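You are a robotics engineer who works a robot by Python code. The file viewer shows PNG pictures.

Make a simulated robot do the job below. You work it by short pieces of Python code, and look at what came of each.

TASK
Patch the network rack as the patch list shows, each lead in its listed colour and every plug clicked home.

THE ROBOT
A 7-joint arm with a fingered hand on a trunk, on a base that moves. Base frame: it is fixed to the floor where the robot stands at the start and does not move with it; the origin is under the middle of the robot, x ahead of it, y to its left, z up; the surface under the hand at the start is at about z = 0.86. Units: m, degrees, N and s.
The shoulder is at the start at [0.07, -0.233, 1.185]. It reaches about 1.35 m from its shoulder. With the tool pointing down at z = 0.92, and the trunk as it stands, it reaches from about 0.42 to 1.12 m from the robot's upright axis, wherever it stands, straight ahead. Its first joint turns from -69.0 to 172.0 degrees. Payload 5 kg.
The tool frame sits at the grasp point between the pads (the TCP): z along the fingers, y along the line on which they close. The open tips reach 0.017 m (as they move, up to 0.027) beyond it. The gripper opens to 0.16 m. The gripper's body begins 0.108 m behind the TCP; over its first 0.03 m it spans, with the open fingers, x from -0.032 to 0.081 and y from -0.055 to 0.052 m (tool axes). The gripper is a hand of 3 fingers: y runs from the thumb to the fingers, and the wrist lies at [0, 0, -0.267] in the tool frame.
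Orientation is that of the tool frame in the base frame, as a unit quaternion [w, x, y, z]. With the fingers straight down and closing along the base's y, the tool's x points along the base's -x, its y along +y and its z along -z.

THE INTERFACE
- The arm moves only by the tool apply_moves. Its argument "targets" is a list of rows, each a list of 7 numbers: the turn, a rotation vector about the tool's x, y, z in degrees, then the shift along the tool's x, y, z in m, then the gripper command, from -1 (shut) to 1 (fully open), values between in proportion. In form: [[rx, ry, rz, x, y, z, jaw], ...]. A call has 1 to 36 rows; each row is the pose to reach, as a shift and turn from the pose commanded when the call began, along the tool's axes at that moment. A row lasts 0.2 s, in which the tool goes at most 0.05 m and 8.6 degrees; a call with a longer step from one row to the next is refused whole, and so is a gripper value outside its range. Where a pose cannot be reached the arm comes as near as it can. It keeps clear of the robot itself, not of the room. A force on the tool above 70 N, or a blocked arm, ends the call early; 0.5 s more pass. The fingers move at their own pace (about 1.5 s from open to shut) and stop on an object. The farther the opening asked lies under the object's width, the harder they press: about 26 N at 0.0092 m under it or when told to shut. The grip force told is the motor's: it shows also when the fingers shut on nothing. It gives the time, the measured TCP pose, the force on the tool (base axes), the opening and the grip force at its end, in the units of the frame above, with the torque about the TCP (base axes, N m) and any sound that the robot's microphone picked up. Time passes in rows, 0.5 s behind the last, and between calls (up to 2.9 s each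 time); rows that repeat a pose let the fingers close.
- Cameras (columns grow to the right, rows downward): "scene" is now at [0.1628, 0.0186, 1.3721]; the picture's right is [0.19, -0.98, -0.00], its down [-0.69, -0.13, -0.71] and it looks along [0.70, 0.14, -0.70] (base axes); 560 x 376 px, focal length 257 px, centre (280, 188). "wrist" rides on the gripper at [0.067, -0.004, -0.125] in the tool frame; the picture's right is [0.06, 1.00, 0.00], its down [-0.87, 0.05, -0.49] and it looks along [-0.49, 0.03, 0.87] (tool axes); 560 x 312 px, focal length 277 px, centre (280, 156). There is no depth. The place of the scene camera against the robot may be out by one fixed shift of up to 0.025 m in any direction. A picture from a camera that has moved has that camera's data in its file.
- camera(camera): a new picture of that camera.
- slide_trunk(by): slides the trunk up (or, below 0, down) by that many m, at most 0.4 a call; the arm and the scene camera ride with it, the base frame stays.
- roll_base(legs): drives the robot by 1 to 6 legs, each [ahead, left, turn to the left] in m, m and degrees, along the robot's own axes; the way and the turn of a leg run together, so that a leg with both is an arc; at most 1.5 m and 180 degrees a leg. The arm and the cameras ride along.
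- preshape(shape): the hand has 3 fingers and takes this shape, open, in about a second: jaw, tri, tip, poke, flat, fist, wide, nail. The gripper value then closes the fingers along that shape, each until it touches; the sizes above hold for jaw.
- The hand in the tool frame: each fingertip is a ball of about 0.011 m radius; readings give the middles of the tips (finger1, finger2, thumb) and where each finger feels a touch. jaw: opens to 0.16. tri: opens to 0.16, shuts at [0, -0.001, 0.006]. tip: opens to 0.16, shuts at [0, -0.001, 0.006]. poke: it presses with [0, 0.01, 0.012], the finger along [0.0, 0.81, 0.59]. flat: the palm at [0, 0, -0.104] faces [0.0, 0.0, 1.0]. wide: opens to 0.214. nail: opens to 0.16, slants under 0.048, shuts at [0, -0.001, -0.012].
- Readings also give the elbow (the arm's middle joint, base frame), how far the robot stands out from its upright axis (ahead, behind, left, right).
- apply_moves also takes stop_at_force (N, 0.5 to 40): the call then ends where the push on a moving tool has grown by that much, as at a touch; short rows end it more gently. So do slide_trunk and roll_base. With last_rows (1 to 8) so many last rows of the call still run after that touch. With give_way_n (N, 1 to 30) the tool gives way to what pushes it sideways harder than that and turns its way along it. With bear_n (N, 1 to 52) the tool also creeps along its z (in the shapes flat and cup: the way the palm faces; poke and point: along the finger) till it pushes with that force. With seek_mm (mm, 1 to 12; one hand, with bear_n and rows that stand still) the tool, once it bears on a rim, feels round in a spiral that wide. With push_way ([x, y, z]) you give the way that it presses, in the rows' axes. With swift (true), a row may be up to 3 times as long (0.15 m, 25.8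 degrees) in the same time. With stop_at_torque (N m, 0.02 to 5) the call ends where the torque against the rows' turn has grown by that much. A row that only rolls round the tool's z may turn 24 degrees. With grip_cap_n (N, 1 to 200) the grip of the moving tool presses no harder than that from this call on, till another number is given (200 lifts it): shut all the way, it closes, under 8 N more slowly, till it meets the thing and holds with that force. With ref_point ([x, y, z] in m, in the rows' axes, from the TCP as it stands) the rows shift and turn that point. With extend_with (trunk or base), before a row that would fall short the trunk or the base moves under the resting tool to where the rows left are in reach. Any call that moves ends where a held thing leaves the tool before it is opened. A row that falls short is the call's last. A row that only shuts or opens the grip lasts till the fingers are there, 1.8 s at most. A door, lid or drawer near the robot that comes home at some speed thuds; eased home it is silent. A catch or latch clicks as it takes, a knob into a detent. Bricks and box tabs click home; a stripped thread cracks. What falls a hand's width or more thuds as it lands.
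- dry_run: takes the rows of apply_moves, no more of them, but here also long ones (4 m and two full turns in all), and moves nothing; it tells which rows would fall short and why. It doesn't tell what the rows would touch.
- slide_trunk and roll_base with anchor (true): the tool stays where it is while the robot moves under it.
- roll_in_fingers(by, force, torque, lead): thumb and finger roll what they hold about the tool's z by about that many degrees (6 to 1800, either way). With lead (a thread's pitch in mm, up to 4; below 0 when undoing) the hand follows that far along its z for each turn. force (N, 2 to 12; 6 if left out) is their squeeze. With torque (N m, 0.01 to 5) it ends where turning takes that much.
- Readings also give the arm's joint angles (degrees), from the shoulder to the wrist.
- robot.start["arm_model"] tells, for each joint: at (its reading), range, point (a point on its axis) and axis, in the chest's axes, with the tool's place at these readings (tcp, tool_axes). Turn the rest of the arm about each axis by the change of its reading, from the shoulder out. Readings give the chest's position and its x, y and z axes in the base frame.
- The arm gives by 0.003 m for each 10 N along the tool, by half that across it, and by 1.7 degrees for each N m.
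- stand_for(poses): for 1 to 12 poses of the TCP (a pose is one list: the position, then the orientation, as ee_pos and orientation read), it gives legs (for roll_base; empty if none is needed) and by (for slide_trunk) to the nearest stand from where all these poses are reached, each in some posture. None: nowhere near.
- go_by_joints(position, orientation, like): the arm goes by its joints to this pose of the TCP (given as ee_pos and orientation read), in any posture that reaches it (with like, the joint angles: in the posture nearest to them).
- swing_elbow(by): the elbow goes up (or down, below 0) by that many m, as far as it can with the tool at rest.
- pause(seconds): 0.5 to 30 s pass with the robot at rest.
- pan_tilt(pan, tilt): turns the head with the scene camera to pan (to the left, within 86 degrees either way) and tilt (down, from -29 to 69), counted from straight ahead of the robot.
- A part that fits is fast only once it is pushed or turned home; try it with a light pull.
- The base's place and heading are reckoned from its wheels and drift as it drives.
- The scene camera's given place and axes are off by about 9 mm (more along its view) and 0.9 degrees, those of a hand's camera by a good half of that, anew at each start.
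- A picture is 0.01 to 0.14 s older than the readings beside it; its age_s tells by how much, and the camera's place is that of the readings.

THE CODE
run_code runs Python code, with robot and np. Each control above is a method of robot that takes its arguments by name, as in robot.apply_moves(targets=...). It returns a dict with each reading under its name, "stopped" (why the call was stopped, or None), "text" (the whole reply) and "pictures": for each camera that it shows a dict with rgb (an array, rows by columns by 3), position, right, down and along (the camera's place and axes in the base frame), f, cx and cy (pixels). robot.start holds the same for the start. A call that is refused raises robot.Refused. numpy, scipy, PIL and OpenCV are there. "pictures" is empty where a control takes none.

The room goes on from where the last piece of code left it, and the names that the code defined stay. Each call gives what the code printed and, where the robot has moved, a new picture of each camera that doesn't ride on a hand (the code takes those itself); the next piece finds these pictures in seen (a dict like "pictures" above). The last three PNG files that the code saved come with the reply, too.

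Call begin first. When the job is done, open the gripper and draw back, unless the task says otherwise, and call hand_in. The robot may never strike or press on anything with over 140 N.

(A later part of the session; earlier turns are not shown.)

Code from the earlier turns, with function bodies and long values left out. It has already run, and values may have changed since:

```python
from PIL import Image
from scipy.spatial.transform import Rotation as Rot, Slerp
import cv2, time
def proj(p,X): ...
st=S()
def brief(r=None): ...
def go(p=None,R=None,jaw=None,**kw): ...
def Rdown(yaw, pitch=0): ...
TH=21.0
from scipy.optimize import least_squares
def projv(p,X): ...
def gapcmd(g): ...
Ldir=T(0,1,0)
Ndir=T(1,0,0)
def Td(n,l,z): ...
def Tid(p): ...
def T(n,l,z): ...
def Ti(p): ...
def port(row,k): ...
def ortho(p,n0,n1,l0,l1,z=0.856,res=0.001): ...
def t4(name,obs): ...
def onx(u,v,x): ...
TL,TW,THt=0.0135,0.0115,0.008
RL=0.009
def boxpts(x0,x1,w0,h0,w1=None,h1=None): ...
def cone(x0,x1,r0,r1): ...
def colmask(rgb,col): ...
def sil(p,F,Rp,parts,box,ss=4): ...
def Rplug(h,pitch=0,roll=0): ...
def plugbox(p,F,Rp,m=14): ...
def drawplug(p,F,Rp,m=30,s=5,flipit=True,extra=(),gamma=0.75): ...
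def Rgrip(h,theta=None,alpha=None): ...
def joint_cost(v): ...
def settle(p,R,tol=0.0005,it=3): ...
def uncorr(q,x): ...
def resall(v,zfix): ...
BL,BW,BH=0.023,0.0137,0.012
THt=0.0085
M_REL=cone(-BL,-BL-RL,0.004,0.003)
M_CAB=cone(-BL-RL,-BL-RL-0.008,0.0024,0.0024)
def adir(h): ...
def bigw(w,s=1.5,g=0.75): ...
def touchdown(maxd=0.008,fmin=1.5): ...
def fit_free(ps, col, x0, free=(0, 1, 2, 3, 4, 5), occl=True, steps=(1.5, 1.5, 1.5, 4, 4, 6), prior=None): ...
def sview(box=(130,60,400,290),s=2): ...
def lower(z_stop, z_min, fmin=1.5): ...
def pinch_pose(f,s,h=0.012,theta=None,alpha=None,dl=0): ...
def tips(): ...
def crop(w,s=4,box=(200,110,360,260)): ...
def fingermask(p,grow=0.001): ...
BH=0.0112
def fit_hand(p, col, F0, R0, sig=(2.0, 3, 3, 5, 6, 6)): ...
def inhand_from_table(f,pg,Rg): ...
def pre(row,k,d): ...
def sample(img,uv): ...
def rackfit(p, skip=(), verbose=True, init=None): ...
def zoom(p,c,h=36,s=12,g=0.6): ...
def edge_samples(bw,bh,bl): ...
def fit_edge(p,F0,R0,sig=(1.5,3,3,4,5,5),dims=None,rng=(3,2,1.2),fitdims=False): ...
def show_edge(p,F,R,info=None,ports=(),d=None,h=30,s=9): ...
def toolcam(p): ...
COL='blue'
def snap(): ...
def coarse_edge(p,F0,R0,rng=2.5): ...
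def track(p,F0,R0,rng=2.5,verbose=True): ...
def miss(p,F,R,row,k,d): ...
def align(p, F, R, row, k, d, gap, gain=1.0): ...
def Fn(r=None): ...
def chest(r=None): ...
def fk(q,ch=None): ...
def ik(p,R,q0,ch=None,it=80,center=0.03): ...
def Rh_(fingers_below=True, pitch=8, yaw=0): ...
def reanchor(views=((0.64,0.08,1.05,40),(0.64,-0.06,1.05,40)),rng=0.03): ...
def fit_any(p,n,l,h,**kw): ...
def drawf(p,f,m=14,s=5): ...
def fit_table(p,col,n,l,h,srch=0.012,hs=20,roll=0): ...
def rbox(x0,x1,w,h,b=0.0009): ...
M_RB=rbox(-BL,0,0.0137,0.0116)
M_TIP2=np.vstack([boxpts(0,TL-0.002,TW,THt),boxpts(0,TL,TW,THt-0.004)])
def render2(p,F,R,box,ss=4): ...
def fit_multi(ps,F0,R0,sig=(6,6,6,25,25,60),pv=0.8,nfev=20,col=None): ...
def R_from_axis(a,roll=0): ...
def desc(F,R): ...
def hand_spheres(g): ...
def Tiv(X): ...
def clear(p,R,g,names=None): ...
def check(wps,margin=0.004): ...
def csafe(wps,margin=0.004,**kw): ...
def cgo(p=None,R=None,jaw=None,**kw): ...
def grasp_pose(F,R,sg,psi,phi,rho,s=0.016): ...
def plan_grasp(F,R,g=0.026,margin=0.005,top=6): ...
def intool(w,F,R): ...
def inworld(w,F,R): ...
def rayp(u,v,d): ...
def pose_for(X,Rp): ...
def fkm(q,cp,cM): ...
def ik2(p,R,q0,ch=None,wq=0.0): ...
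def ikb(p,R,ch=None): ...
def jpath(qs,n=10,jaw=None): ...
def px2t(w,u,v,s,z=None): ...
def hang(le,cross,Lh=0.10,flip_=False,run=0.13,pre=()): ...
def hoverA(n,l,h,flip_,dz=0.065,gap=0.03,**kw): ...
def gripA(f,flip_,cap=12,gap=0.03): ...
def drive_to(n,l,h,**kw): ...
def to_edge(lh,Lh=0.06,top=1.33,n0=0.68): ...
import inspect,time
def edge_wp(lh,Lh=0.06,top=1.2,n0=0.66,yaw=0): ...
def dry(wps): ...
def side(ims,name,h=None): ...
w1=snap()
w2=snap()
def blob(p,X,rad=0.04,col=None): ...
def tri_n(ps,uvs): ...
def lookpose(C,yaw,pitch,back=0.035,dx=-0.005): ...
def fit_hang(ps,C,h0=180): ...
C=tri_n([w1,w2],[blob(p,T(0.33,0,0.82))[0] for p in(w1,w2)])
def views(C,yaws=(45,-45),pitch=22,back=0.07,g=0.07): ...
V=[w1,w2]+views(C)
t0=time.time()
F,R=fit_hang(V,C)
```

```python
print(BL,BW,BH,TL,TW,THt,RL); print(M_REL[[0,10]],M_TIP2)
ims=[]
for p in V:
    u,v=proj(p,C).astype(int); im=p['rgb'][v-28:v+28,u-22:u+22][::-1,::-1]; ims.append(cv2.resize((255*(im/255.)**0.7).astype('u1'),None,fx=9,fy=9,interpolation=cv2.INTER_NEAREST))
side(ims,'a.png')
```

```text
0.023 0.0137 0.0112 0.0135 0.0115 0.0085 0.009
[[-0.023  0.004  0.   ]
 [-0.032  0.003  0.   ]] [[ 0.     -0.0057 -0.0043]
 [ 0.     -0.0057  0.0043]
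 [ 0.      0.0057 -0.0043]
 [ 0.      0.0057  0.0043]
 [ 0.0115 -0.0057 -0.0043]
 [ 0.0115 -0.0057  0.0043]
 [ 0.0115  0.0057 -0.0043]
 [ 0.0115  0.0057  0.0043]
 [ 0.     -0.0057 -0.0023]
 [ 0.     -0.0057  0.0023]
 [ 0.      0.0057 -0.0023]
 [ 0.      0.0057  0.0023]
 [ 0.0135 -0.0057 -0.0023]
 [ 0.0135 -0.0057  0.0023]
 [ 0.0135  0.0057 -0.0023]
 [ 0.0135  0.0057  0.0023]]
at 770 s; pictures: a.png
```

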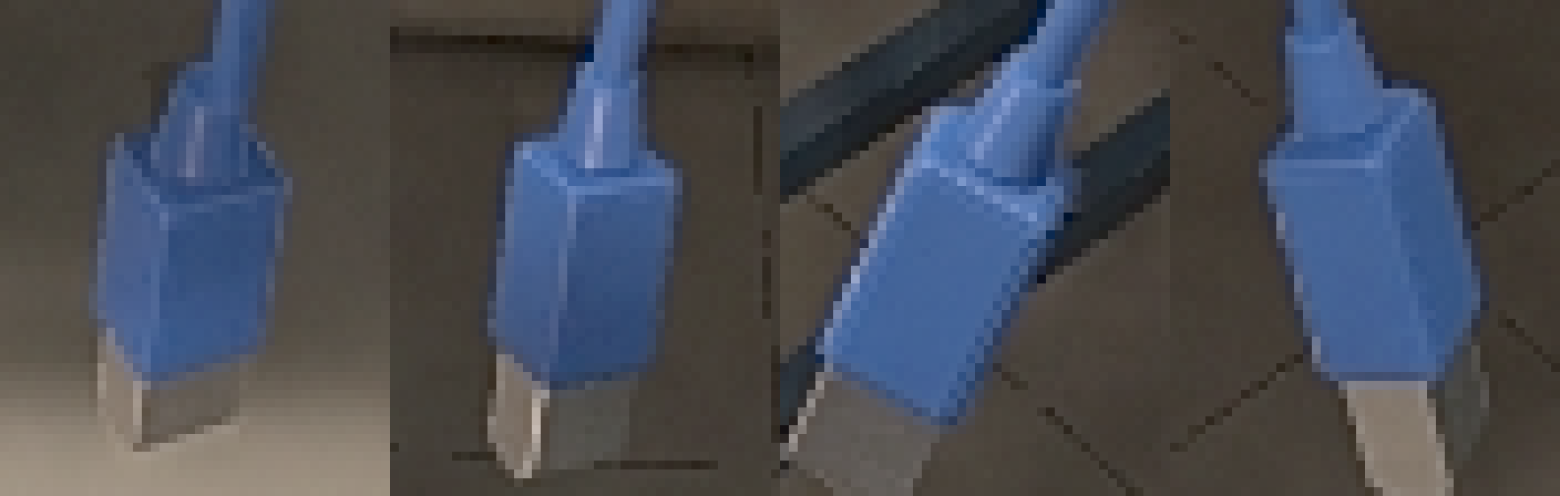

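```python
def mkfaces(bw=0.0134,bh=0.0111,bl=0.0228):
    def boxf(x0,x1,w,h):
        w/=2;h/=2
        return [(np.array(P,float),np.array(n,float)) for P,n in [
         ([[x0,-w,h],[x1,-w,h],[x1,w,h],[x0,w,h]],[0,0,1]),([[x0,-w,-h],[x1,-w,-h],[x1,w,-h],[x0,w,-h]],[0,0,-1]),
         ([[x0,w,-h],[x1,w,-h],[x1,w,h],[x0,w,h]],[0,1,0]),([[x0,-w,-h],[x1,-w,-h],[x1,-w,h],[x0,-w,h]],[0,-1,0]),
         ([[x0,-w,-h],[x0,w,-h],[x0,w,h],[x0,-w,h]],[-1,0,0]),([[x1,-w,-h],[x1,w,-h],[x1,w,h],[x1,-w,h]],[1,0,0])]]
    return boxf(-bl,0,bw,bh),boxf(0,0.012,TW,THt)
FB,FT=mkfaces()
M_REL2=cone(-BL,-BL-RL,0.0042,0.0031)
def labels(p,F,R,box,ss=4):
    u0,v0,u1,v1=box; im=np.zeros(((v1-v0)*ss,(u1-u0)*ss),'u1'); Rm=R.as_matrix(); c=Rm.T@(p['position']-F)
    def px(P): return np.round(np.clip((projv(p,F+P@Rm.T)-[u0,v0])*ss-0.5,-1e4,1e4)*16).astype('i4')
    def faces(FF,i0):
        for i,(P,n) in enumerate(FF):
            if (c-P[0])@n>0: cv2.fillConvexPoly(im,px(P),i0+i,cv2.LINE_8,4)
    def relief(): cv2.fillConvexPoly(im,cv2.convexHull(px(M_REL2)),13,cv2.LINE_8,4)
    if c[0]<-BL: faces(FT,7); faces(FB,1); relief()
    elif c[0]>0: relief(); faces(FB,1); faces(FT,7)
    else: relief(); faces(FT,7); faces(FB,1)
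    return im
def cover(p,F,R,box,ids,ss=4,sg=0.55):
    im=labels(p,F,R,box,ss); h,w=im.shape[0]//ss,im.shape[1]//ss
    return np.stack([cv2.GaussianBlur(cv2.resize((im==i).astype('f4'),(w,h),interpolation=cv2.INTER_AREA),(0,0),sg) for i in ids],-1)
def fit_ph(ps,F0,R0,sig=(8,8,8,25,25,40),pv=0.9,outer=4,fgrow=0.0,grow=(4,3,2,2)):
    N=len(ps); c0=np.array([-BL/2,0,0]); v=np.zeros(6+2*N)
    def pose(v):
        R=R0*Rot.from_euler('ZYX',[v[3],-v[4],v[5]],degrees=True); return F0+R0.apply(c0+v[:3]/1000)-R.apply(c0),R
    def pv_(v,i):
        F,R=pose(v); p=ps[i]; return F+(p['right']*v[6+2*i]+p['down']*v[7+2*i])/1000,R
    pri=np.r_[1/np.array(sig,float),np.full(2*N,1/pv)]*1.0; stp=np.r_[0.35,0.35,0.35,1.5,1.5,3,0.35,0.35]
    FM=[fingermask(p,fgrow) for p in ps]
    for it in range(outer):
        J=[]
        for i,p in enumerate(ps):
            F,R=pv_(v,i); box=plugbox(p,F,R,9); u0,v0,u1,v1=box
            img=np.sqrt(p['rgb'][v0:v1,u0:u1].astype('f4')+4); img=cv2.GaussianBlur(img,(0,0),0.4)
            lab=labels(p,F,R,box,1); g=grow[min(it,len(grow)-1)]; ker=cv2.getStructuringElement(cv2.MORPH_ELLIPSE,(2*g+1,2*g+1))
            cm=colmask(p['rgb'],COL)[v0:v1,u0:u1]; near=cv2.dilate((lab>0).astype('u1'),ker)>0
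            hole=near|(cv2.dilate((cm>0.5).astype('u1'),np.ones((3,3),'u1'))>0 if COL!='white' else near)
            k=(~hole).astype('f4'); bg=cv2.GaussianBlur(img*k[...,None],(0,0),1.5)+1e-3*cv2.GaussianBlur(img*k[...,None],(0,0),6); bg/=(cv2.GaussianBlur(k,(0,0),1.5)+1e-3*cv2.GaussianBlur(k,(0,0),6)+1e-12)[...,None]
            cab=(sil(p,F,R,[(cone(-BL-RL,-BL-RL-0.012,0.0045,0.007),255),(cone(-BL-RL-0.012,-BL-RL-0.035,0.007,0.014),255)],box,1)>0.3)
            wg=(cv2.dilate(near.astype('u1'),np.ones((3,3),'u1'))>0)&~cab&~(FM[i][v0:v1,u0:u1]&(cm<0.7))
            ids=[a for a in range(1,14) if ((lab==a)&wg).sum()>=2]; J.append((box,img,bg,wg,ids))
        def rv(v,i):
            box,img,bg,wg,ids=J[i]; F,R=pv_(v,i); cv=cover(ps[i],F,R,box,ids)[wg]; y=img[wg]-bg[wg]*(1-cv.sum(1,keepdims=True))
            col=np.linalg.solve(cv.T@cv+1e-3*np.eye(len(ids)),cv.T@y); return (y-cv@col).ravel()
        for k_ in range(4):
            H=np.diag(pri**2); b=pri**2*v; cost=((pri*v)**2).sum()
            for i in range(N):
                r0=rv(v,i); idx=[0,1,2,3,4,5,6+2*i,7+2*i]; Ji=[]
                for a,s in zip(idx,stp):
                    e=np.zeros_like(v); e[a]=s; Ji.append((rv(v+e,i)-rv(v-e,i))/(2*s))
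                Ji=np.array(Ji).T; w=1/(1+(r0/1.2)**2)*0.3
                H[np.ix_(idx,idx)]+=Ji.T@(Ji*w[:,None]); b[idx]+=Ji.T@(r0*w); cost+=0.3*1.44*np.log1p((r0/1.2)**2).sum()
            d=-np.linalg.solve(H,b); d*=min(1.3,2.0/max(np.abs(d[:3]).max(),np.abs(d[3:6]).max()/5,1e-6)); v=v+d
            if np.abs(d[:3]).max()<0.05 and np.abs(d[3:6]).max()<0.3: break
    return (*pose(v),cost,v,[pv_(v,i) for i in range(N)])
def showph(ps,poses,m=12,s=7):
    return [drawplug(p,F,R,m,s) for p,(F,R) in zip(ps,poses)]
C=tri_n(V,[blob(p,C)[0] for p in V]); O=[]
for ro in (150,60):
    t0=time.time(); R=Rplug(176,-60,ro); o=fit_ph(V,C+R.apply([BL/2,0,0]),R); O.append(o); print(round(o[2],1),desc(*o[:2]),o[3][6:].round(1),time.time()-t0)
side(showph(V,O[0][4]),'a.png',420); side(showph(V,O[1][4]),'b.png',420)
```

```text
1085.6 centre [ 0.3245 -0.0005  0.7986] head 174 pitch -64 roll 145 h-axis [ 0.8   0.49 -0.35] [-0.   0.9 -1.  -0.1  1.8 -1.1 -1.4  2.2] 1.312579870223999
1401.6 centre [ 0.3244 -0.0015  0.7999] head 172 pitch -66 roll 60 h-axis [-0.32  0.92  0.2 ] [ 1.5  1.1  0.5 -0.6  2.2 -0.8 -0.4  0.6] 1.3323993682861328
at 770 s; pictures: a.png, b.png
```

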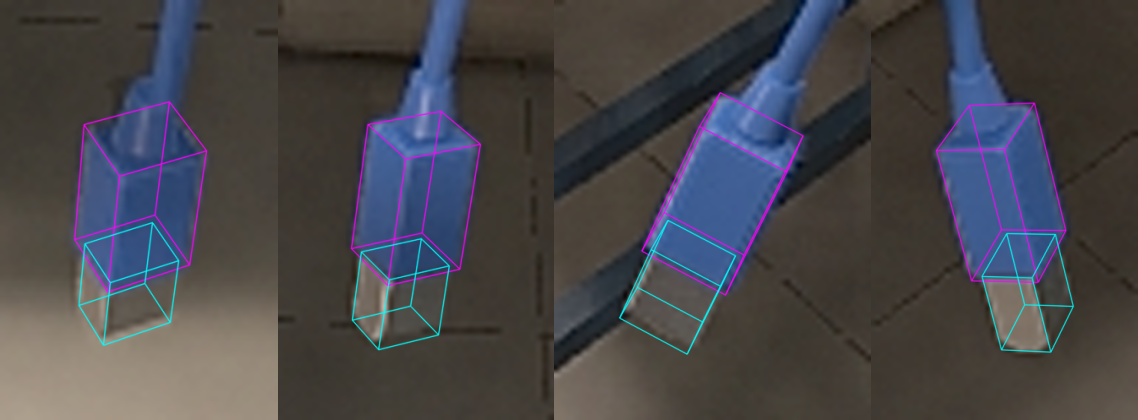

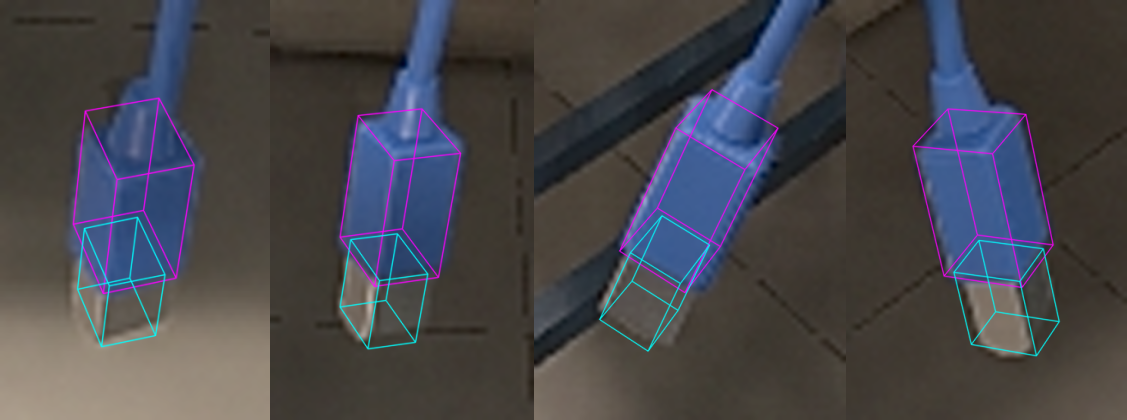

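```python
F,R=O[0][:2]
def plan2(F,R,mode,g=0.026,margin=0.004,top=5,psis=(-40,-33,33,40)):
    Rr=R if mode=='V' else R*Rot.from_euler('x',90,degrees=True); out=[]
    for sg in(1,-1):
        for psi in psis:
            for phi in range(-30,31,5):
                for rho in range(-30,31,5):
                    p,Rt=grasp_pose(F,Rr,sg,psi,phi,rho); c=clear(p,Rt,g,['table'])[0]
                    if c>margin: out.append((round(abs(phi)+abs(rho)*1.0-min(c,0.010)*700,1),sg,psi,phi,rho,round(c,4),Tid(Rt.apply([0,0,1])).round(2).tolist(),Tid(Rt.apply([1,0,0])).round(2).tolist()))
    out.sort(); res=[]
    for s_ in(-1,1): res+=[o for o in out if np.sign(o[2])==s_][:top]
    return Rr,res
for mode in 'HV':
    Rr,res=plan2(F,R,mode,top=3); print(mode); [print(o) for o in res]
```

```text
H
(-0.4, -1, -40, 0, 5, 0.0078, [0.2, 0.3, -0.93], [-0.91, -0.29, -0.29])
(1.7, -1, -40, 5, 0, 0.0048, [0.22, 0.28, -0.94], [-0.89, -0.35, -0.31])
(3.0, -1, -40, 0, 10, 0.0139, [0.22, 0.25, -0.94], [-0.93, -0.22, -0.28])
(7.0, 1, 40, 0, 10, 0.0043, [0.22, 0.25, -0.94], [0.93, 0.22, 0.28])
(9.5, 1, 40, 0, 15, 0.0078, [0.24, 0.2, -0.95], [0.95, 0.16, 0.27])
(11.2, 1, 40, -5, 10, 0.0055, [0.25, 0.17, -0.95], [0.93, 0.22, 0.28])
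V
(57.0, 1, -40, -30, -30, 0.0043, [0.38, 0.18, -0.91], [-0.86, 0.42, -0.28])
(39.9, -1, 40, 15, -30, 0.0073, [0.28, -0.06, -0.96], [0.86, -0.42, 0.28])
(41.0, -1, 40, 20, -25, 0.0058, [0.31, -0.04, -0.95], [0.83, -0.48, 0.29])
(41.4, -1, 40, 25, -20, 0.0051, [0.35, -0.02, -0.94], [0.79, -0.53, 0.31])
at 770 s; pictures: none, as the robot has not moved
```

```python
Rr=R*Rot.from_euler('x',90,degrees=True)
pg,Rg=grasp_pose(F,Rr,1,40,0,12); print(clear(pg,Rg,0.026),Ti(pg))
pre_=pg-Rg.apply([0,0,0.04])-Ndir*0.005
print(st.r['joint angles'])
for mid in (90,-90):
    wp=[(st.p+[0,0,0.04],st.R,gapcmd(0.04)),(T(0.30,0,0.93),Rdown(TH+mid),gapcmd(0.04)),(T(0.30,0,0.92),Rg,gapcmd(0.035)),(pre_,Rg,gapcmd(0.03))]
    print(mid,dry(wp)[:200],check(wp))
```

```text
(0.005866946174044076, 'table') [0.3246 0.0004 0.8082]
[95.4, 28.1, -133.4, 134.5, -77.5, -35.2, 154.0]
90 every row is in reach
fingertips at the last pose, as now bent (base frame): [[0.307, 0.044, 0.837], [0.282, 0.029, 0.829], [0.241, 0.111, 0.849]] (0.0179, 'table', 69)
-90 would fall short: row 5, 6, 7, 8, 9 (row 5: joint 5, 7 at its end (1 is at the shoulder); short by 0.002 m and 8.0 degrees; another posture of the arm reaches the last pose; with extend_with the robot (0.0179, 'table', 41)
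at 770 s; pictures: scene
```

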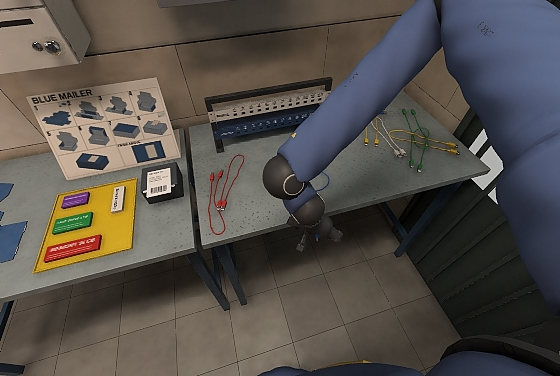

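```python
wp=[(st.p+[0,0,0.04],st.R,gapcmd(0.04)),(T(0.30,0,0.93),Rdown(TH+90),gapcmd(0.04)),(T(0.30,0,0.92),Rg,gapcmd(0.035)),(pre_,Rg,gapcmd(0.03))]
csafe(wp,hold=3); w=snap(); brief()
o=fit_ph([w],F,R,sig=(1,2,2,3,3,5),pv=2); print(o[2],o[3].round(1),desc(*o[4][0]))
side([bigw(w),drawplug(w,F,R,20,7),drawplug(w,*o[4][0],20,7)],'a.png',468)
```

```text
t 779.5 p [0.2677, 0.0717, 0.8479] F [0.0, -0.1, -0.6] M [0.03, -0.02, -0.05] gap 0.0317 gf 0.2 J [86.9, 65.0, -123.9, 130.8, -41.2, -28.1, -141.4] stop None ['mean force: [-0.1, 0.06, -0.5]', "joints allow a turn about the tool's z of: [310.0, -30.0]", 'stops so far: 1']
259.06143585783195 [ 1.3 -1.2 -1.2  1.2 -0.   1.5  0.6  0.6] centre [ 0.3231 -0.0028  0.7975] head 171 pitch -64 roll 144 h-axis [ 0.81  0.47 -0.36]
at 779 s; pictures: scene, a.png
```

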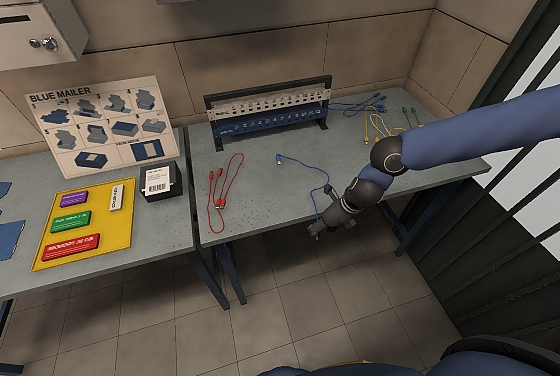

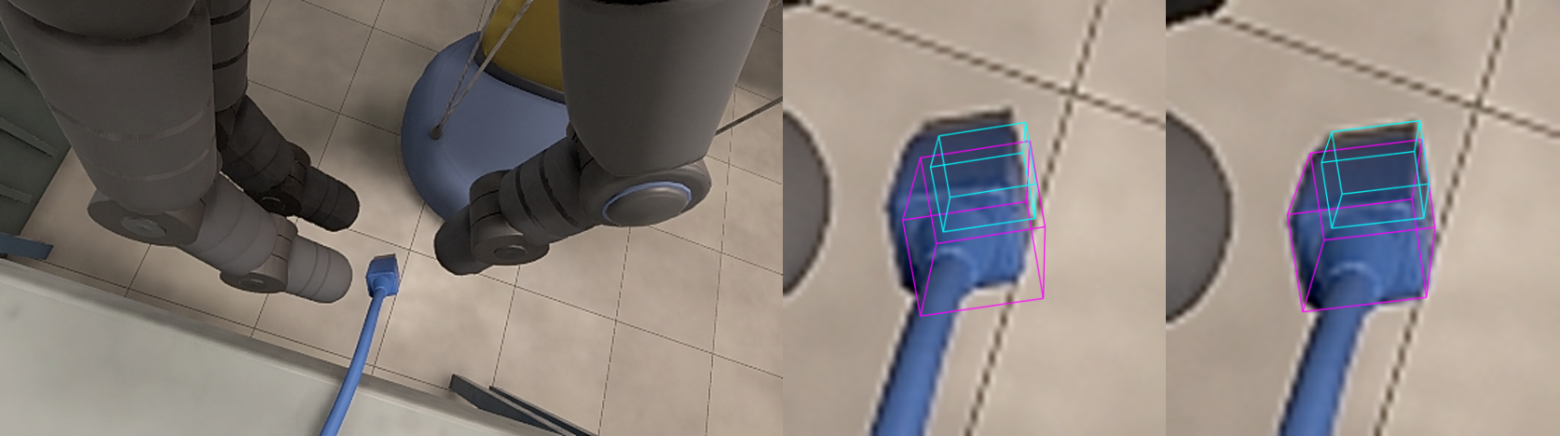

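```python
F2,R2=o[4][0]; Rr=R2*Rot.from_euler('x',90,degrees=True)
pg,Rg=grasp_pose(F2,Rr,1,40,0,12); print(clear(pg,Rg,0.028),Ti(pg))
go(st.p+(pg-w['tcp']),Rg,jaw=gapcmd(0.028),step=0.008,hold=3,stop_at_force=5); w=snap()
o=fit_ph([w],F2,R2,sig=(1,2,2,4,4,6),pv=2); F3,R3=o[4][0]; print(o[2],o[3].round(1),desc(F3,R3))
def tdesc(w,F,R,s=0.016):
    Ft,Rt=intool(w,F,R); a=Rt.apply([1,0,0]); yv=Rt.apply([0,1,0]); zv=Rt.apply([0,0,1])
    c=yv if abs(yv[1])>abs(zv[1]) else zv; c=c*np.sign(c[1]); ref=np.array([0,1,0])-a*a[1]; ref/=np.linalg.norm(ref)
    return 'pt %s psi %.0f phi %.0f rho %.0f mode %s'%(((Ft-a*s)*1000).round(1),np.degrees(np.arctan2(-a[0],a[2])),np.degrees(np.arcsin(a[1])),np.degrees(np.arctan2(np.cross(ref,c)@a,ref@c)),'H' if abs(yv[1])>abs(zv[1]) else 'V')
print(tdesc(w,F3,R3),st.r['fingertips'])
side([bigw(w),drawplug(w,F3,R3,25,7)],'a.png',468)
```

```text
(0.008304639687648902, 'table') [ 0.3233 -0.002   0.8072]
69.69881653867405 [ 2.5  1.8  0.5 -3.1  3.  -1.   1.2  0.4] centre [ 0.3216 -0.0021  0.7955] head 174 pitch -68 roll 145 h-axis [ 0.82  0.48 -0.31]
pt [-0.7  1.   4.7] psi 36 phi 2 rho -13 mode H [[0.0151, 0.0244, 0.0072], [-0.0144, 0.0245, 0.0066], [0.0, -0.0259, 0.0047]]
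at 782 s; pictures: scene, a.png
```

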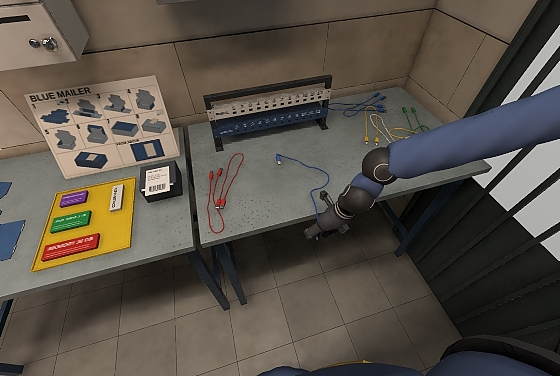

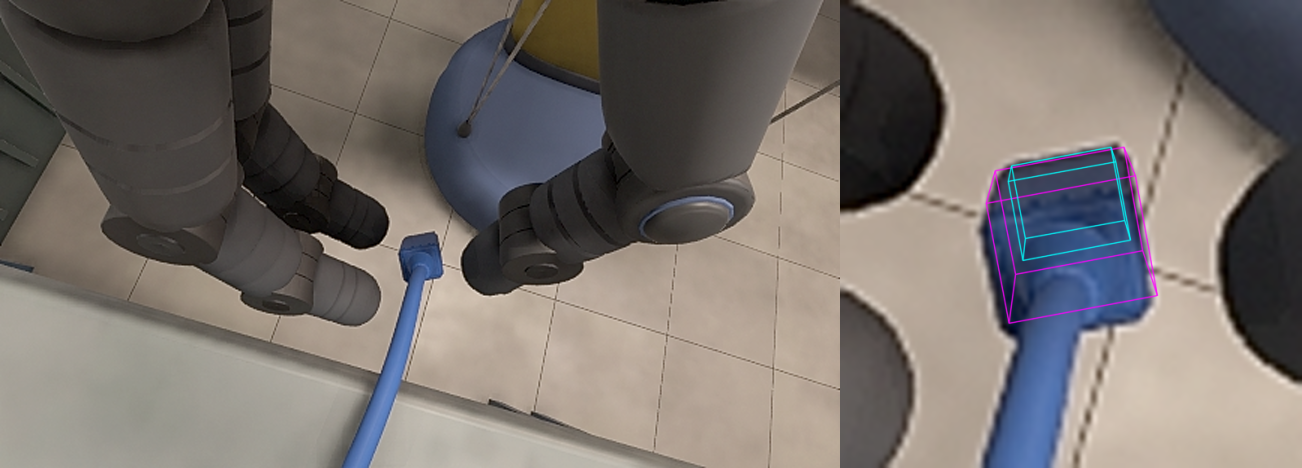

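```python
r=go(jaw=-1,hold=8,grip_cap_n=5); print(r['finger_gap'],r['gripper_force'],r['fingertips'],r.get('touch')); wa=snap()
r=go(jaw=-1,hold=4,grip_cap_n=15); print(r['finger_gap'],r['gripper_force'],r['fingertips'],r.get('touch')); wb=snap()
r=go(jaw=-1,hold=4,grip_cap_n=26); print(r['finger_gap'],r['gripper_force'],r['fingertips'],r.get('touch')); wc=snap()
side([crop(x,5,(230,130,330,220)) for x in(wa,wb,wc)],'a.png')
```

```text
0.0046 4.8 [[0.015, 0.01, 0.0059], [-0.0148, 0.0151, 0.0071], [0.0002, -0.0148, 0.0051]] [[0.0085, 0.0119, -0.0042], [-0.0118, 0.0067, 0.0075], [-0.0016, -0.0053, 0.0054]]
0.0034 15.2 [[0.0151, 0.0033, 0.0044], [-0.0148, 0.0151, 0.0071], [0.0006, -0.0116, 0.0037]] [[0.0068, 0.0006, 0.0012], [-0.0127, 0.0078, 0.0057], [-0.0029, -0.0035, 0.0042]]
0.0031 25.2 [[0.0153, 0.0031, 0.0034], [-0.0148, 0.0151, 0.0071], [0.0006, -0.011, 0.0026]] [[0.0081, 0.0026, -0.0009], [-0.0123, 0.0085, 0.0059], [-0.0037, -0.003, 0.0037]]
at 787 s; pictures: scene, a.png
```

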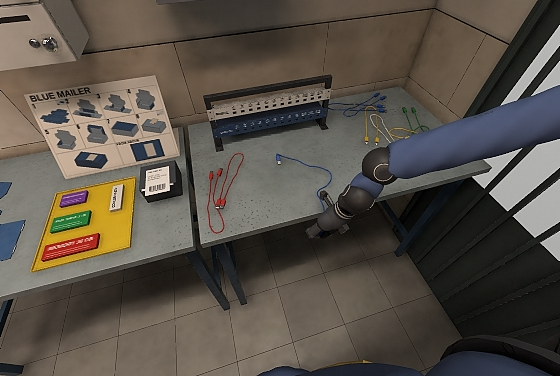

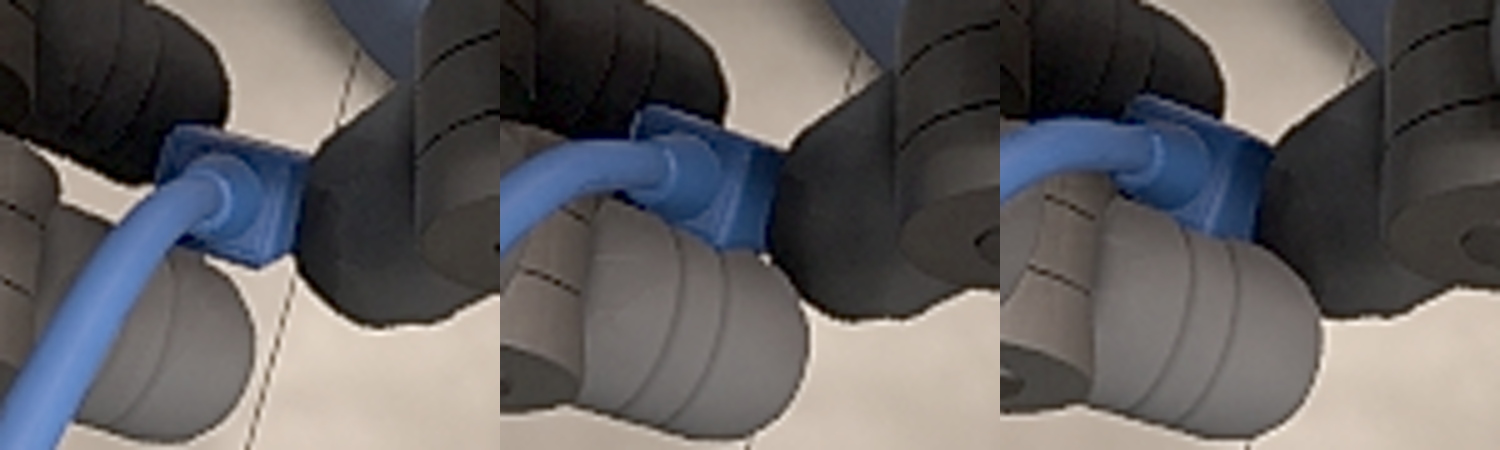

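```python
r=go(jaw=gapcmd(0.03),hold=6); w=snap()
o=fit_ph([w],F2,R2,sig=(3,3,3,8,8,15),pv=1); F3,R3=o[4][0]; print(o[2],o[3].round(1),desc(F3,R3)); print(tdesc(w,F3,R3))
side([bigw(wc),bigw(w)],'a.png'); side([crop(w,7,(240,130,320,210)),drawplug(w,F3,R3,25,7)],'b.png',560)
```

```text
939.2263100521347 [ -5.6  -2.3  -0.7   0.8 -11.2  -4.1   1.4   0.1] centre [ 0.3262 -0.0069  0.802 ] head -179 pitch -54 roll 149 h-axis [ 0.68  0.54 -0.51]
pt [ 5.3  5.5 -0.7] psi 51 phi 1 rho -16 mode H
at 789 s; pictures: scene, a.png, b.png
```

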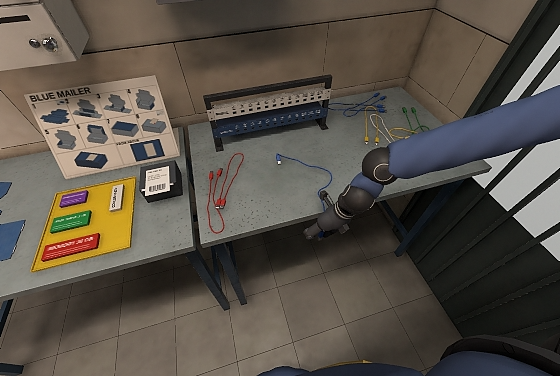

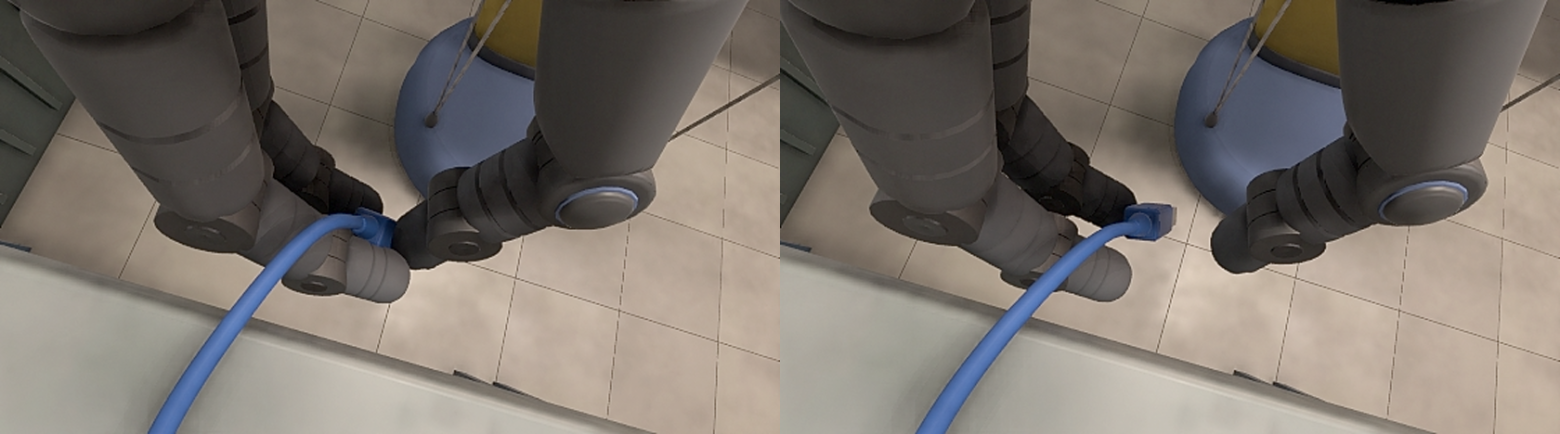

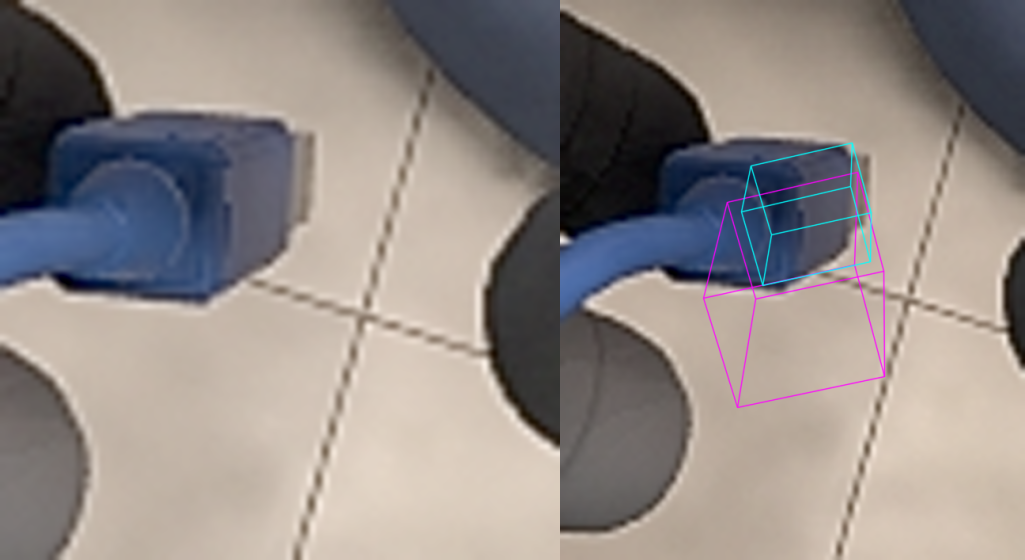

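```python
src=inspect.getsource(fit_ph).replace("wg=(cv2.dilate(near","cab&=cv2.dilate(((cm>0.5)&~(cv2.dilate((lab>0).astype('u1'),np.ones((5,5),'u1'))>0)).astype('u1'),np.ones((7,7),'u1'))>0 if COL!='white' else cab\n            wg=(cv2.dilate(near")
exec(src); SRC_PH=src
def Rin(psi,phi=0,rho=0,mode='H'):
    # plug orientation in the tool frame
    B=np.stack([[0,0,1],[0,1,0],[-1,0,0]],1) if mode=='H' else np.stack([[0,0,1],[1,0,0],[0,1,0]],1)
    return Rot.from_euler('y',-psi,degrees=True)*Rot.from_euler('x',-phi,degrees=True)*Rot.from_euler('z',rho,degrees=True)*Rot.from_matrix(B)
def fit_in(w,pt,psi,phi,rho,mode='H',sig=(5,3,3,8,8,10),s=0.016,**kw):
    Rt=Rin(psi,phi,rho,mode); F,R=inworld(w,np.array(pt)/1000+Rt.apply([s,0,0]),Rt)
    o=fit_ph([w],F,R,sig=sig,pv=0.05,**kw); return o[2],*o[4][0]
ims=[]
for p,init in((wa,((-5,2,6),35,-20,10)),(wc,((-5,2,6),35,-25,15)),(w,((-9,4,8),35,-25,0))):
    best=None
    for dx in(-3,0,3):
        for dy in(-3,0,3):
            o=fit_in(p,np.array(init[0])+[dx,dy,0],*init[1:],outer=3)
            o=fit_ph([p],o[1],o[2],sig=(5,3,3,8,8,10),pv=0.05,outer=1,grow=(3,)); 
            if best is None or o[2]<best[2]: best=o
    print(round(best[2]),tdesc(p,*best[:2])); ims.append(drawplug(p,*best[:2],20,7))
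side(ims,'a.png',500)
```

```text
503 pt [-0.7  1.3  4.7] psi 29 phi -16 rho 6 mode H
243 pt [-2.4  5.4  9.7] psi 20 phi -21 rho -19 mode V
638 pt [-9.1  5.4  3.6] psi 37 phi -17 rho 1 mode H
at 789 s; pictures: a.png
```

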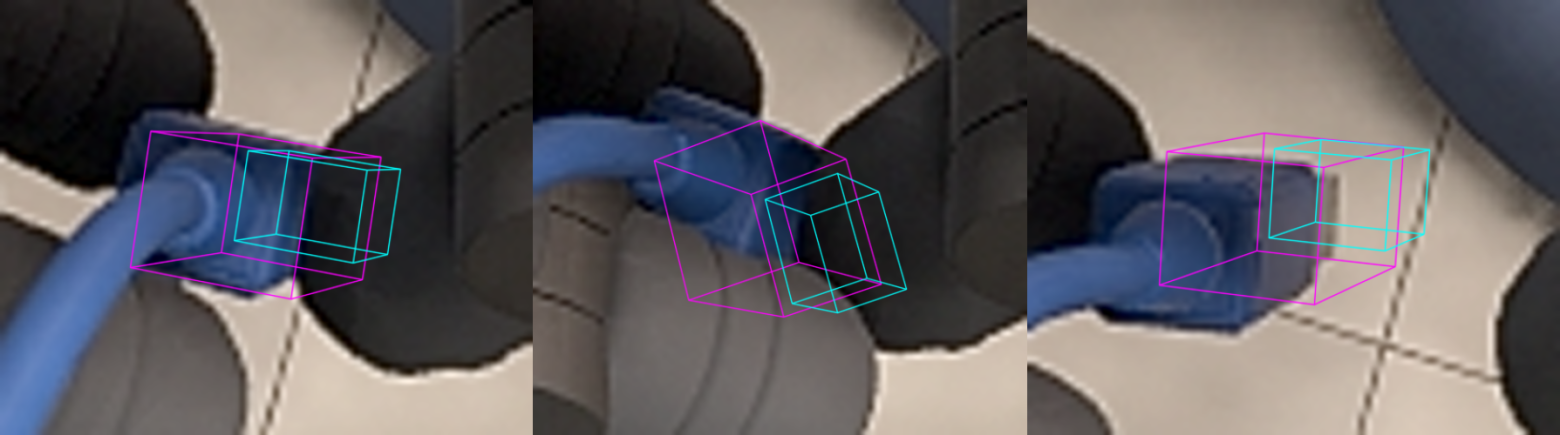

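```python
def linmask(rgb,col=None):
    col=col or COL; f=np.sqrt(rgb.astype('f4')+4); R_,G_,B_=f[...,0],f[...,1],f[...,2]; m=colmask(rgb,col)
    if col=='white': return m
    s={'blue':B_-R_,'red':R_-(G_+B_)/2,'green':G_-(R_+B_)/2*0.3-R_*0.7,'yellow':(R_+G_)/2-B_}[col]
    k=(m<0.05).astype('f4'); k=cv2.erode(k,np.ones((3,3),'u1')); bg=cv2.GaussianBlur(s*k,(0,0),4)/(cv2.GaussianBlur(k,(0,0),4)+1e-6)
    k=cv2.erode((m>0.9).astype('f4'),np.ones((3,3),'u1')); fg=(cv2.GaussianBlur(s*k,(0,0),2.5)+1e-6*3)/(cv2.GaussianBlur(k,(0,0),2.5)+1e-6)
    return np.clip(0.5+((s-bg)/np.maximum(fg-bg,0.8)-0.45)*1.6,0,1)*(m>0.1)
def coarse(ps,F0,R0,sig=(4,4,4,10,10,12),n=150,its=6,seed=0,pw=2.0):
    rng=np.random.default_rng(seed); sig=np.array(sig,float); c0=np.array([-BL/2,0,0]); J=[]
    for p in ps:
        box=plugbox(p,F0,R0,25); u0,v0,u1,v1=box; m=linmask(p['rgb'])[v0:v1,u0:u1]; fm=fingermask(p,-0.0005)[v0:v1,u0:u1]
        wg=np.where(fm&(m<0.5),-0.08,2*m-1); J.append((p,box,wg,m))
    def pose(v):
        R=R0*Rot.from_euler('ZYX',[v[3],-v[4],v[5]],degrees=True); return F0+R0.apply(c0+v[:3]/1000)-R.apply(c0),R
    def cost(v):
        F,R=pose(v); c=pw*((v/sig)**2).sum()
        for p,box,wg,m in J:
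            c-=(sil(p,F,R,[(M_CAB,110),(M_REL2,255),(M_RB,255)],box,2)*wg).sum()
        return c
    mu=np.zeros(6); Cv=np.diag(sig**2)
    for it in range(its):
        X=rng.multivariate_normal(mu,Cv,n); X[0]=mu; c=np.array([cost(x) for x in X]); E=X[np.argsort(c)[:n//7]]
        D=E-mu; mu=E.mean(0); Cv=0.8*np.cov(E.T)+0.2*D.T@D/len(E)+np.diag((sig*0.03)**2)
    return pose(mu)
def fit2(ps,F0,R0,sig=(4,4,4,10,10,12),pv=0.05,fs=0.6):
    F,R=coarse(ps,F0,R0,sig); return fit_ph(ps,F,R,sig=np.array(sig)*fs,pv=pv,outer=3,grow=(3,2,2))
def guess(w,pt,psi,phi=0,rho=0,mode='H',s=0.016):
    Rt=Rin(psi,phi,rho,mode); return inworld(w,np.array(pt)/1000+Rt.apply([s,0,0]),Rt)
ims=[]; t0=time.time()
for p,init in((wa,((-5,2,6),35,-20,10)),(wc,((-5,2,6),35,-25,15)),(w,((-9,6,8),35,-20,0))):
    o=fit2([p],*guess(p,*init)); print(round(o[2]),tdesc(p,*o[:2])); ims.append(drawplug(p,*o[:2],20,7))
side(ims,'a.png',500); print(time.time()-t0)
```

```text
1024 pt [-2.1  9.6 16.3] psi 55 phi -27 rho 0 mode H
693 pt [-5.3 14.8  6.5] psi 22 phi -32 rho 38 mode H
902 pt [-8.1 13.4  7.7] psi 40 phi -19 rho -0 mode H
2.2895569801330566
at 789 s; pictures: a.png
```

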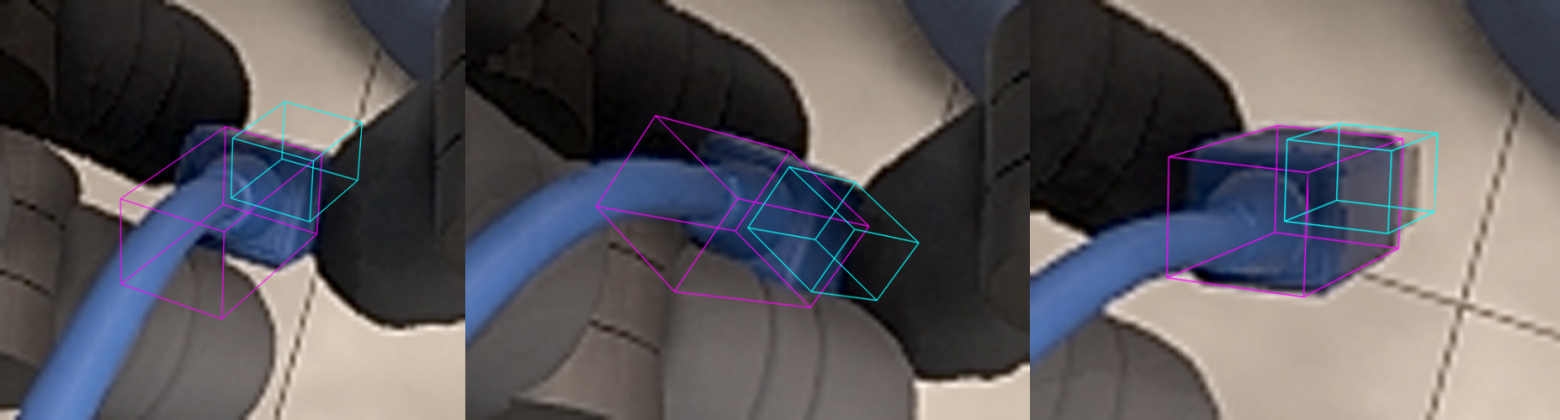

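```python
def pnp(p,pts,F0,R0,sig=(10,10,10,30,30,30)):
    P=np.array([a for a,b in pts]); U=np.array([b for a,b in pts])
    def pose(v): return F0+R0.apply(v[:3]/1000),R0*Rot.from_euler('ZYX',v[3:],degrees=True)
    f=lambda v: np.r_[(projv(p,pose(v)[0]+pose(v)[1].apply(P))-U).ravel(),v/np.array(sig)*0.3]
    s=least_squares(f,np.zeros(6)); return (*pose(s.x),f(s.x)[:-6].std())
c2=lambda x,y,s=7,o=(240,130): np.array([560-(o[0]+x/s),312-(o[1]+y/s)])
a,b=0.0066,0.0055
pts=[([-BL,a,b],c2(52,146)),([-BL,-a,b],c2(224,146)),([-BL,-a,-b],c2(212,300)),([-BL,a,-b],c2(48,290)),([0,-a,b],c2(292,120)),([0,-a,-b],c2(287,248))]
Fq,Rq,e=pnp(w,pts,*guess(w,(-9,6,8),35,-20,0)); print(e,tdesc(w,Fq,Rq),desc(Fq,Rq))
o=fit_ph([w],Fq,Rq,sig=(3,1,1,3,3,4),pv=0.05,outer=2,grow=(2,2)); print(o[2],tdesc(w,*o[:2]),desc(*o[:2]))
side([drawplug(w,Fq,Rq,20,7),drawplug(w,*o[:2],20,7)],'a.png',500)
```

```text
0.4171961101451429 pt [-5.6 11.4  2.3] psi 38 phi -11 rho -1 mode H centre [ 0.3185 -0.0125  0.795 ] head 150 pitch -59 roll -44 h-axis [-0.88 -0.29  0.37]
507.97154848101684 pt [-4.4 11.3  0.3] psi 38 phi -11 rho 0 mode H centre [ 0.3192 -0.0127  0.7973] head 149 pitch -59 roll -43 h-axis [-0.89 -0.27  0.38]
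at 789 s; pictures: a.png
```

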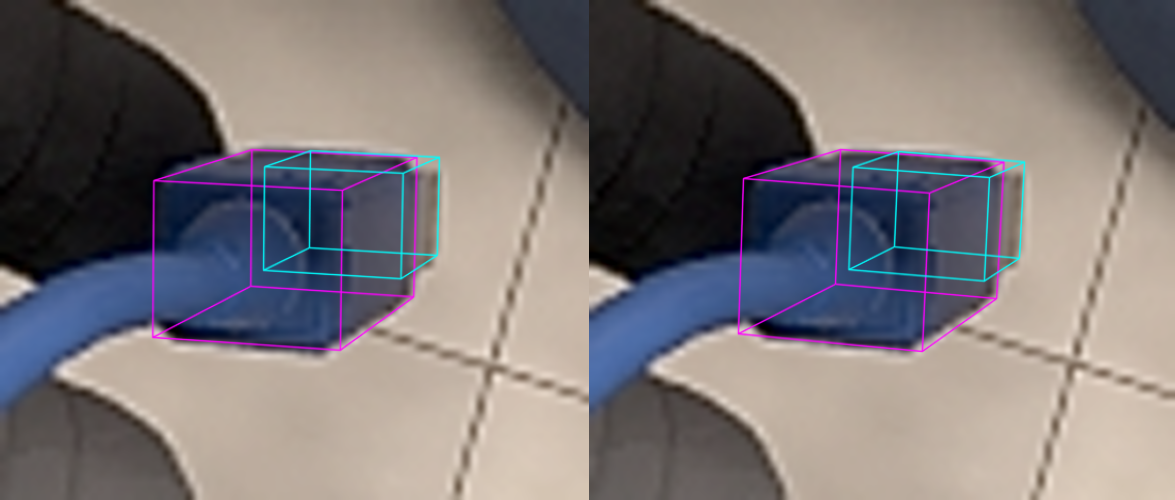

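```python
go(jaw=gapcmd(0.05),hold=3)
wp=[(st.p-st.R.apply([0,0,0.03])-Ndir*0.02,st.R,gapcmd(0.05)),(T(0.28,0,0.92),st.R,gapcmd(0.05)),(T(0.28,0,0.93),Rdown(TH+90),gapcmd(0.06)),(T(0.29,0,0.92),Rdown(TH+45),gapcmd(0.07))]
print(check(wp)); csafe(wp,margin=0.002)
def fit_hang(ps,C,h0=180):
    uv=[blob(p,C)[0] for p in ps]; C=tri_n(ps,uv); err=[float(np.linalg.norm(proj(p,C)-u).round(1)) for p,u in zip(ps,uv)]
    R=Rplug(h0,-60,45); F,R=coarse(ps,C+R.apply([BL/2,0,0]),R,sig=(3,3,3,20,20,25),n=100,its=5); out=[]
    for ro in(0,45,90,135):
        out.append(fit_ph(ps,F,R*Rot.from_euler('x',ro,degrees=True),sig=(4,4,4,12,12,30),outer=3,grow=(3,3,2)))
    out.sort(key=lambda a:a[2]); print('tri err',err,'costs',[(round(o[2]),round(rollof(o[1]))) for o in out]); print(desc(*out[0][:2]))
    return out[0]
def rollof(R):
    # angle between the plug's height axis and the table edge, about the plug's axis (0 = on its side)
    a=R.apply([1,0,0]); e=Ldir-a*(a@Ldir); e/=np.linalg.norm(e); z=R.apply([0,0,1]); return (np.degrees(np.arctan2(np.cross(e,z)@a,e@z))+90)%180-90
V=views(C,yaws=(45,0,-45)); o=fit_hang(V,C); F,R=o[:2]; C=F-R.apply([BL/2,0,0])
side(showph(V,o[4])+[bigw(V[1])],'a.png',420)
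```

```text
(0.0167, 'table', 0)
tri err [0.3, 1.0, 0.7] costs [(665, 44), (940, -49), (1003, 48), (1468, -22)]
centre [ 0.3207 -0.032   0.7831] head -172 pitch -72 roll 141 h-axis [ 0.65  0.72 -0.24]
at 806 s; pictures: scene, a.png
```

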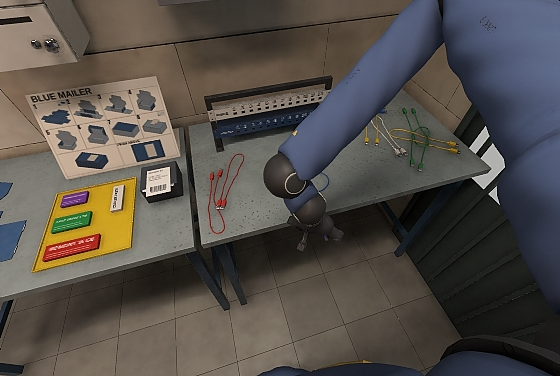

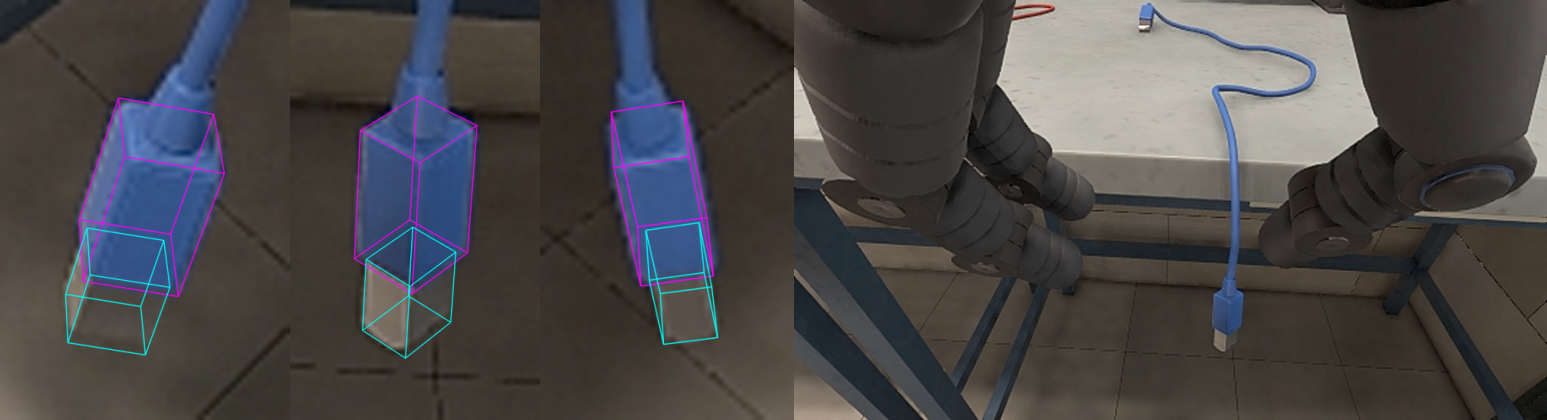

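```python
for g in (0.026,0.02):
    Rr,res=plan2(F,R,'V',g=g,top=4,psis=(-40,-35,-30,30,35,40)); print(g); [print(o_) for o_ in res]
```

```text
0.026
(10.7, 1, -40, 0, -15, 0.0062, [0.31, -0.34, -0.89], [-0.84, 0.34, -0.42])
(11.8, 1, -40, -5, -10, 0.0046, [0.32, -0.32, -0.89], [-0.81, 0.4, -0.43])
(13.0, 1, -40, 0, -20, 0.0106, [0.33, -0.29, -0.9], [-0.87, 0.28, -0.41])
(13.8, 1, -40, -5, -15, 0.0088, [0.34, -0.26, -0.9], [-0.84, 0.34, -0.42])
(5.4, -1, 40, 0, -10, 0.0065, [0.28, -0.39, -0.88], [0.81, -0.4, 0.43])
(8.0, -1, 40, 0, -15, 0.0119, [0.31, -0.34, -0.89], [0.84, -0.34, 0.42])
(8.8, -1, 40, 5, -10, 0.0089, [0.32, -0.32, -0.89], [0.81, -0.4, 0.43])
(9.6, -1, 35, 0, -15, 0.0077, [0.23, -0.31, -0.92], [0.86, -0.37, 0.34])
0.02
(9.7, 1, -40, 0, -15, 0.0075, [0.31, -0.34, -0.89], [-0.84, 0.34, -0.42])
(10.8, 1, -40, -5, -10, 0.006, [0.32, -0.32, -0.89], [-0.81, 0.4, -0.43])
(11.3, 1, -40, -10, -5, 0.0052, [0.35, -0.29, -0.89], [-0.77, 0.45, -0.45])
(11.7, 1, -40, -15, 0, 0.0048, [0.37, -0.27, -0.89], [-0.73, 0.5, -0.46])
(4.6, -1, 40, 0, -10, 0.0077, [0.28, -0.39, -0.88], [0.81, -0.4, 0.43])
(6.7, -1, 40, 5, -5, 0.0046, [0.3, -0.37, -0.88], [0.77, -0.45, 0.45])
(8.0, -1, 40, 0, -15, 0.0131, [0.31, -0.34, -0.89], [0.84, -0.34, 0.42])
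(8.0, -1, 40, 5, -10, 0.0103, [0.32, -0.32, -0.89], [0.81, -0.4, 0.43])
at 806 s; pictures: none, as the robot has not moved
```

```python
def vapproach(F,R,par,s=0.014,g=0.026,mode='V'):
    rot=(lambda R:R) if mode=='V' else (lambda R:R*Rot.from_euler('x',90,degrees=True))
    pg,Rg=grasp_pose(F,rot(R),*par,s=s); a=R.apply([1,0,0])
    pre=pg-Rg.apply([0,0,0.035])
    wp=[(pre-Rg.apply([0,0,0.03]),Rg,gapcmd(0.036)),(pre,Rg,gapcmd(g+0.004))]
    t=dry(wp+[(pg,Rg,gapcmd(g))])
    if not t.startswith('every'): raise RuntimeError(t)
    csafe(wp,hold=3,margin=0.003); w0=snap()
    o=fit2([w0],F,R,sig=(2,2.5,2.5,5,5,6)); F1,R1=o[:2]; print('pre',round(o[2]),(Tid(F1-F)*1000).round(1),tdesc(w0,F1,R1,s))
    pg,_=grasp_pose(F1,rot(R),*par,s=s); c=clear(pg,Rg,g); print('clear',c)
    if c[0]<0.002: raise RuntimeError('tight')
    go(st.p+(pg-w0['tcp']),Rg,jaw=gapcmd(g),step=0.008,hold=3,stop_at_force=5); w=snap()
    o2=fit2([w],F1,R1,sig=(2,2,2,5,5,6)); print('at',round(o2[2]),tdesc(w,*o2[:2],s))
    side([drawplug(w0,F1,R1,20,6),drawplug(w,*o2[:2],20,6),bigw(w)],'a.png',440)
    return w,o2[0],o2[1]
w,F2,R2=vapproach(F,R,(1,-40,0,-15))
```

```text
pre 431 [-0.7 -0.   2.3] pt [-1.3  0.9 40.1] psi -42 phi 0 rho 16 mode V
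clear (0.007513437773402017, 'table')
at 596 pt [1.3 2.6 6.9] psi -39 phi 0 rho 15 mode V
at 810 s; pictures: scene, a.png
```

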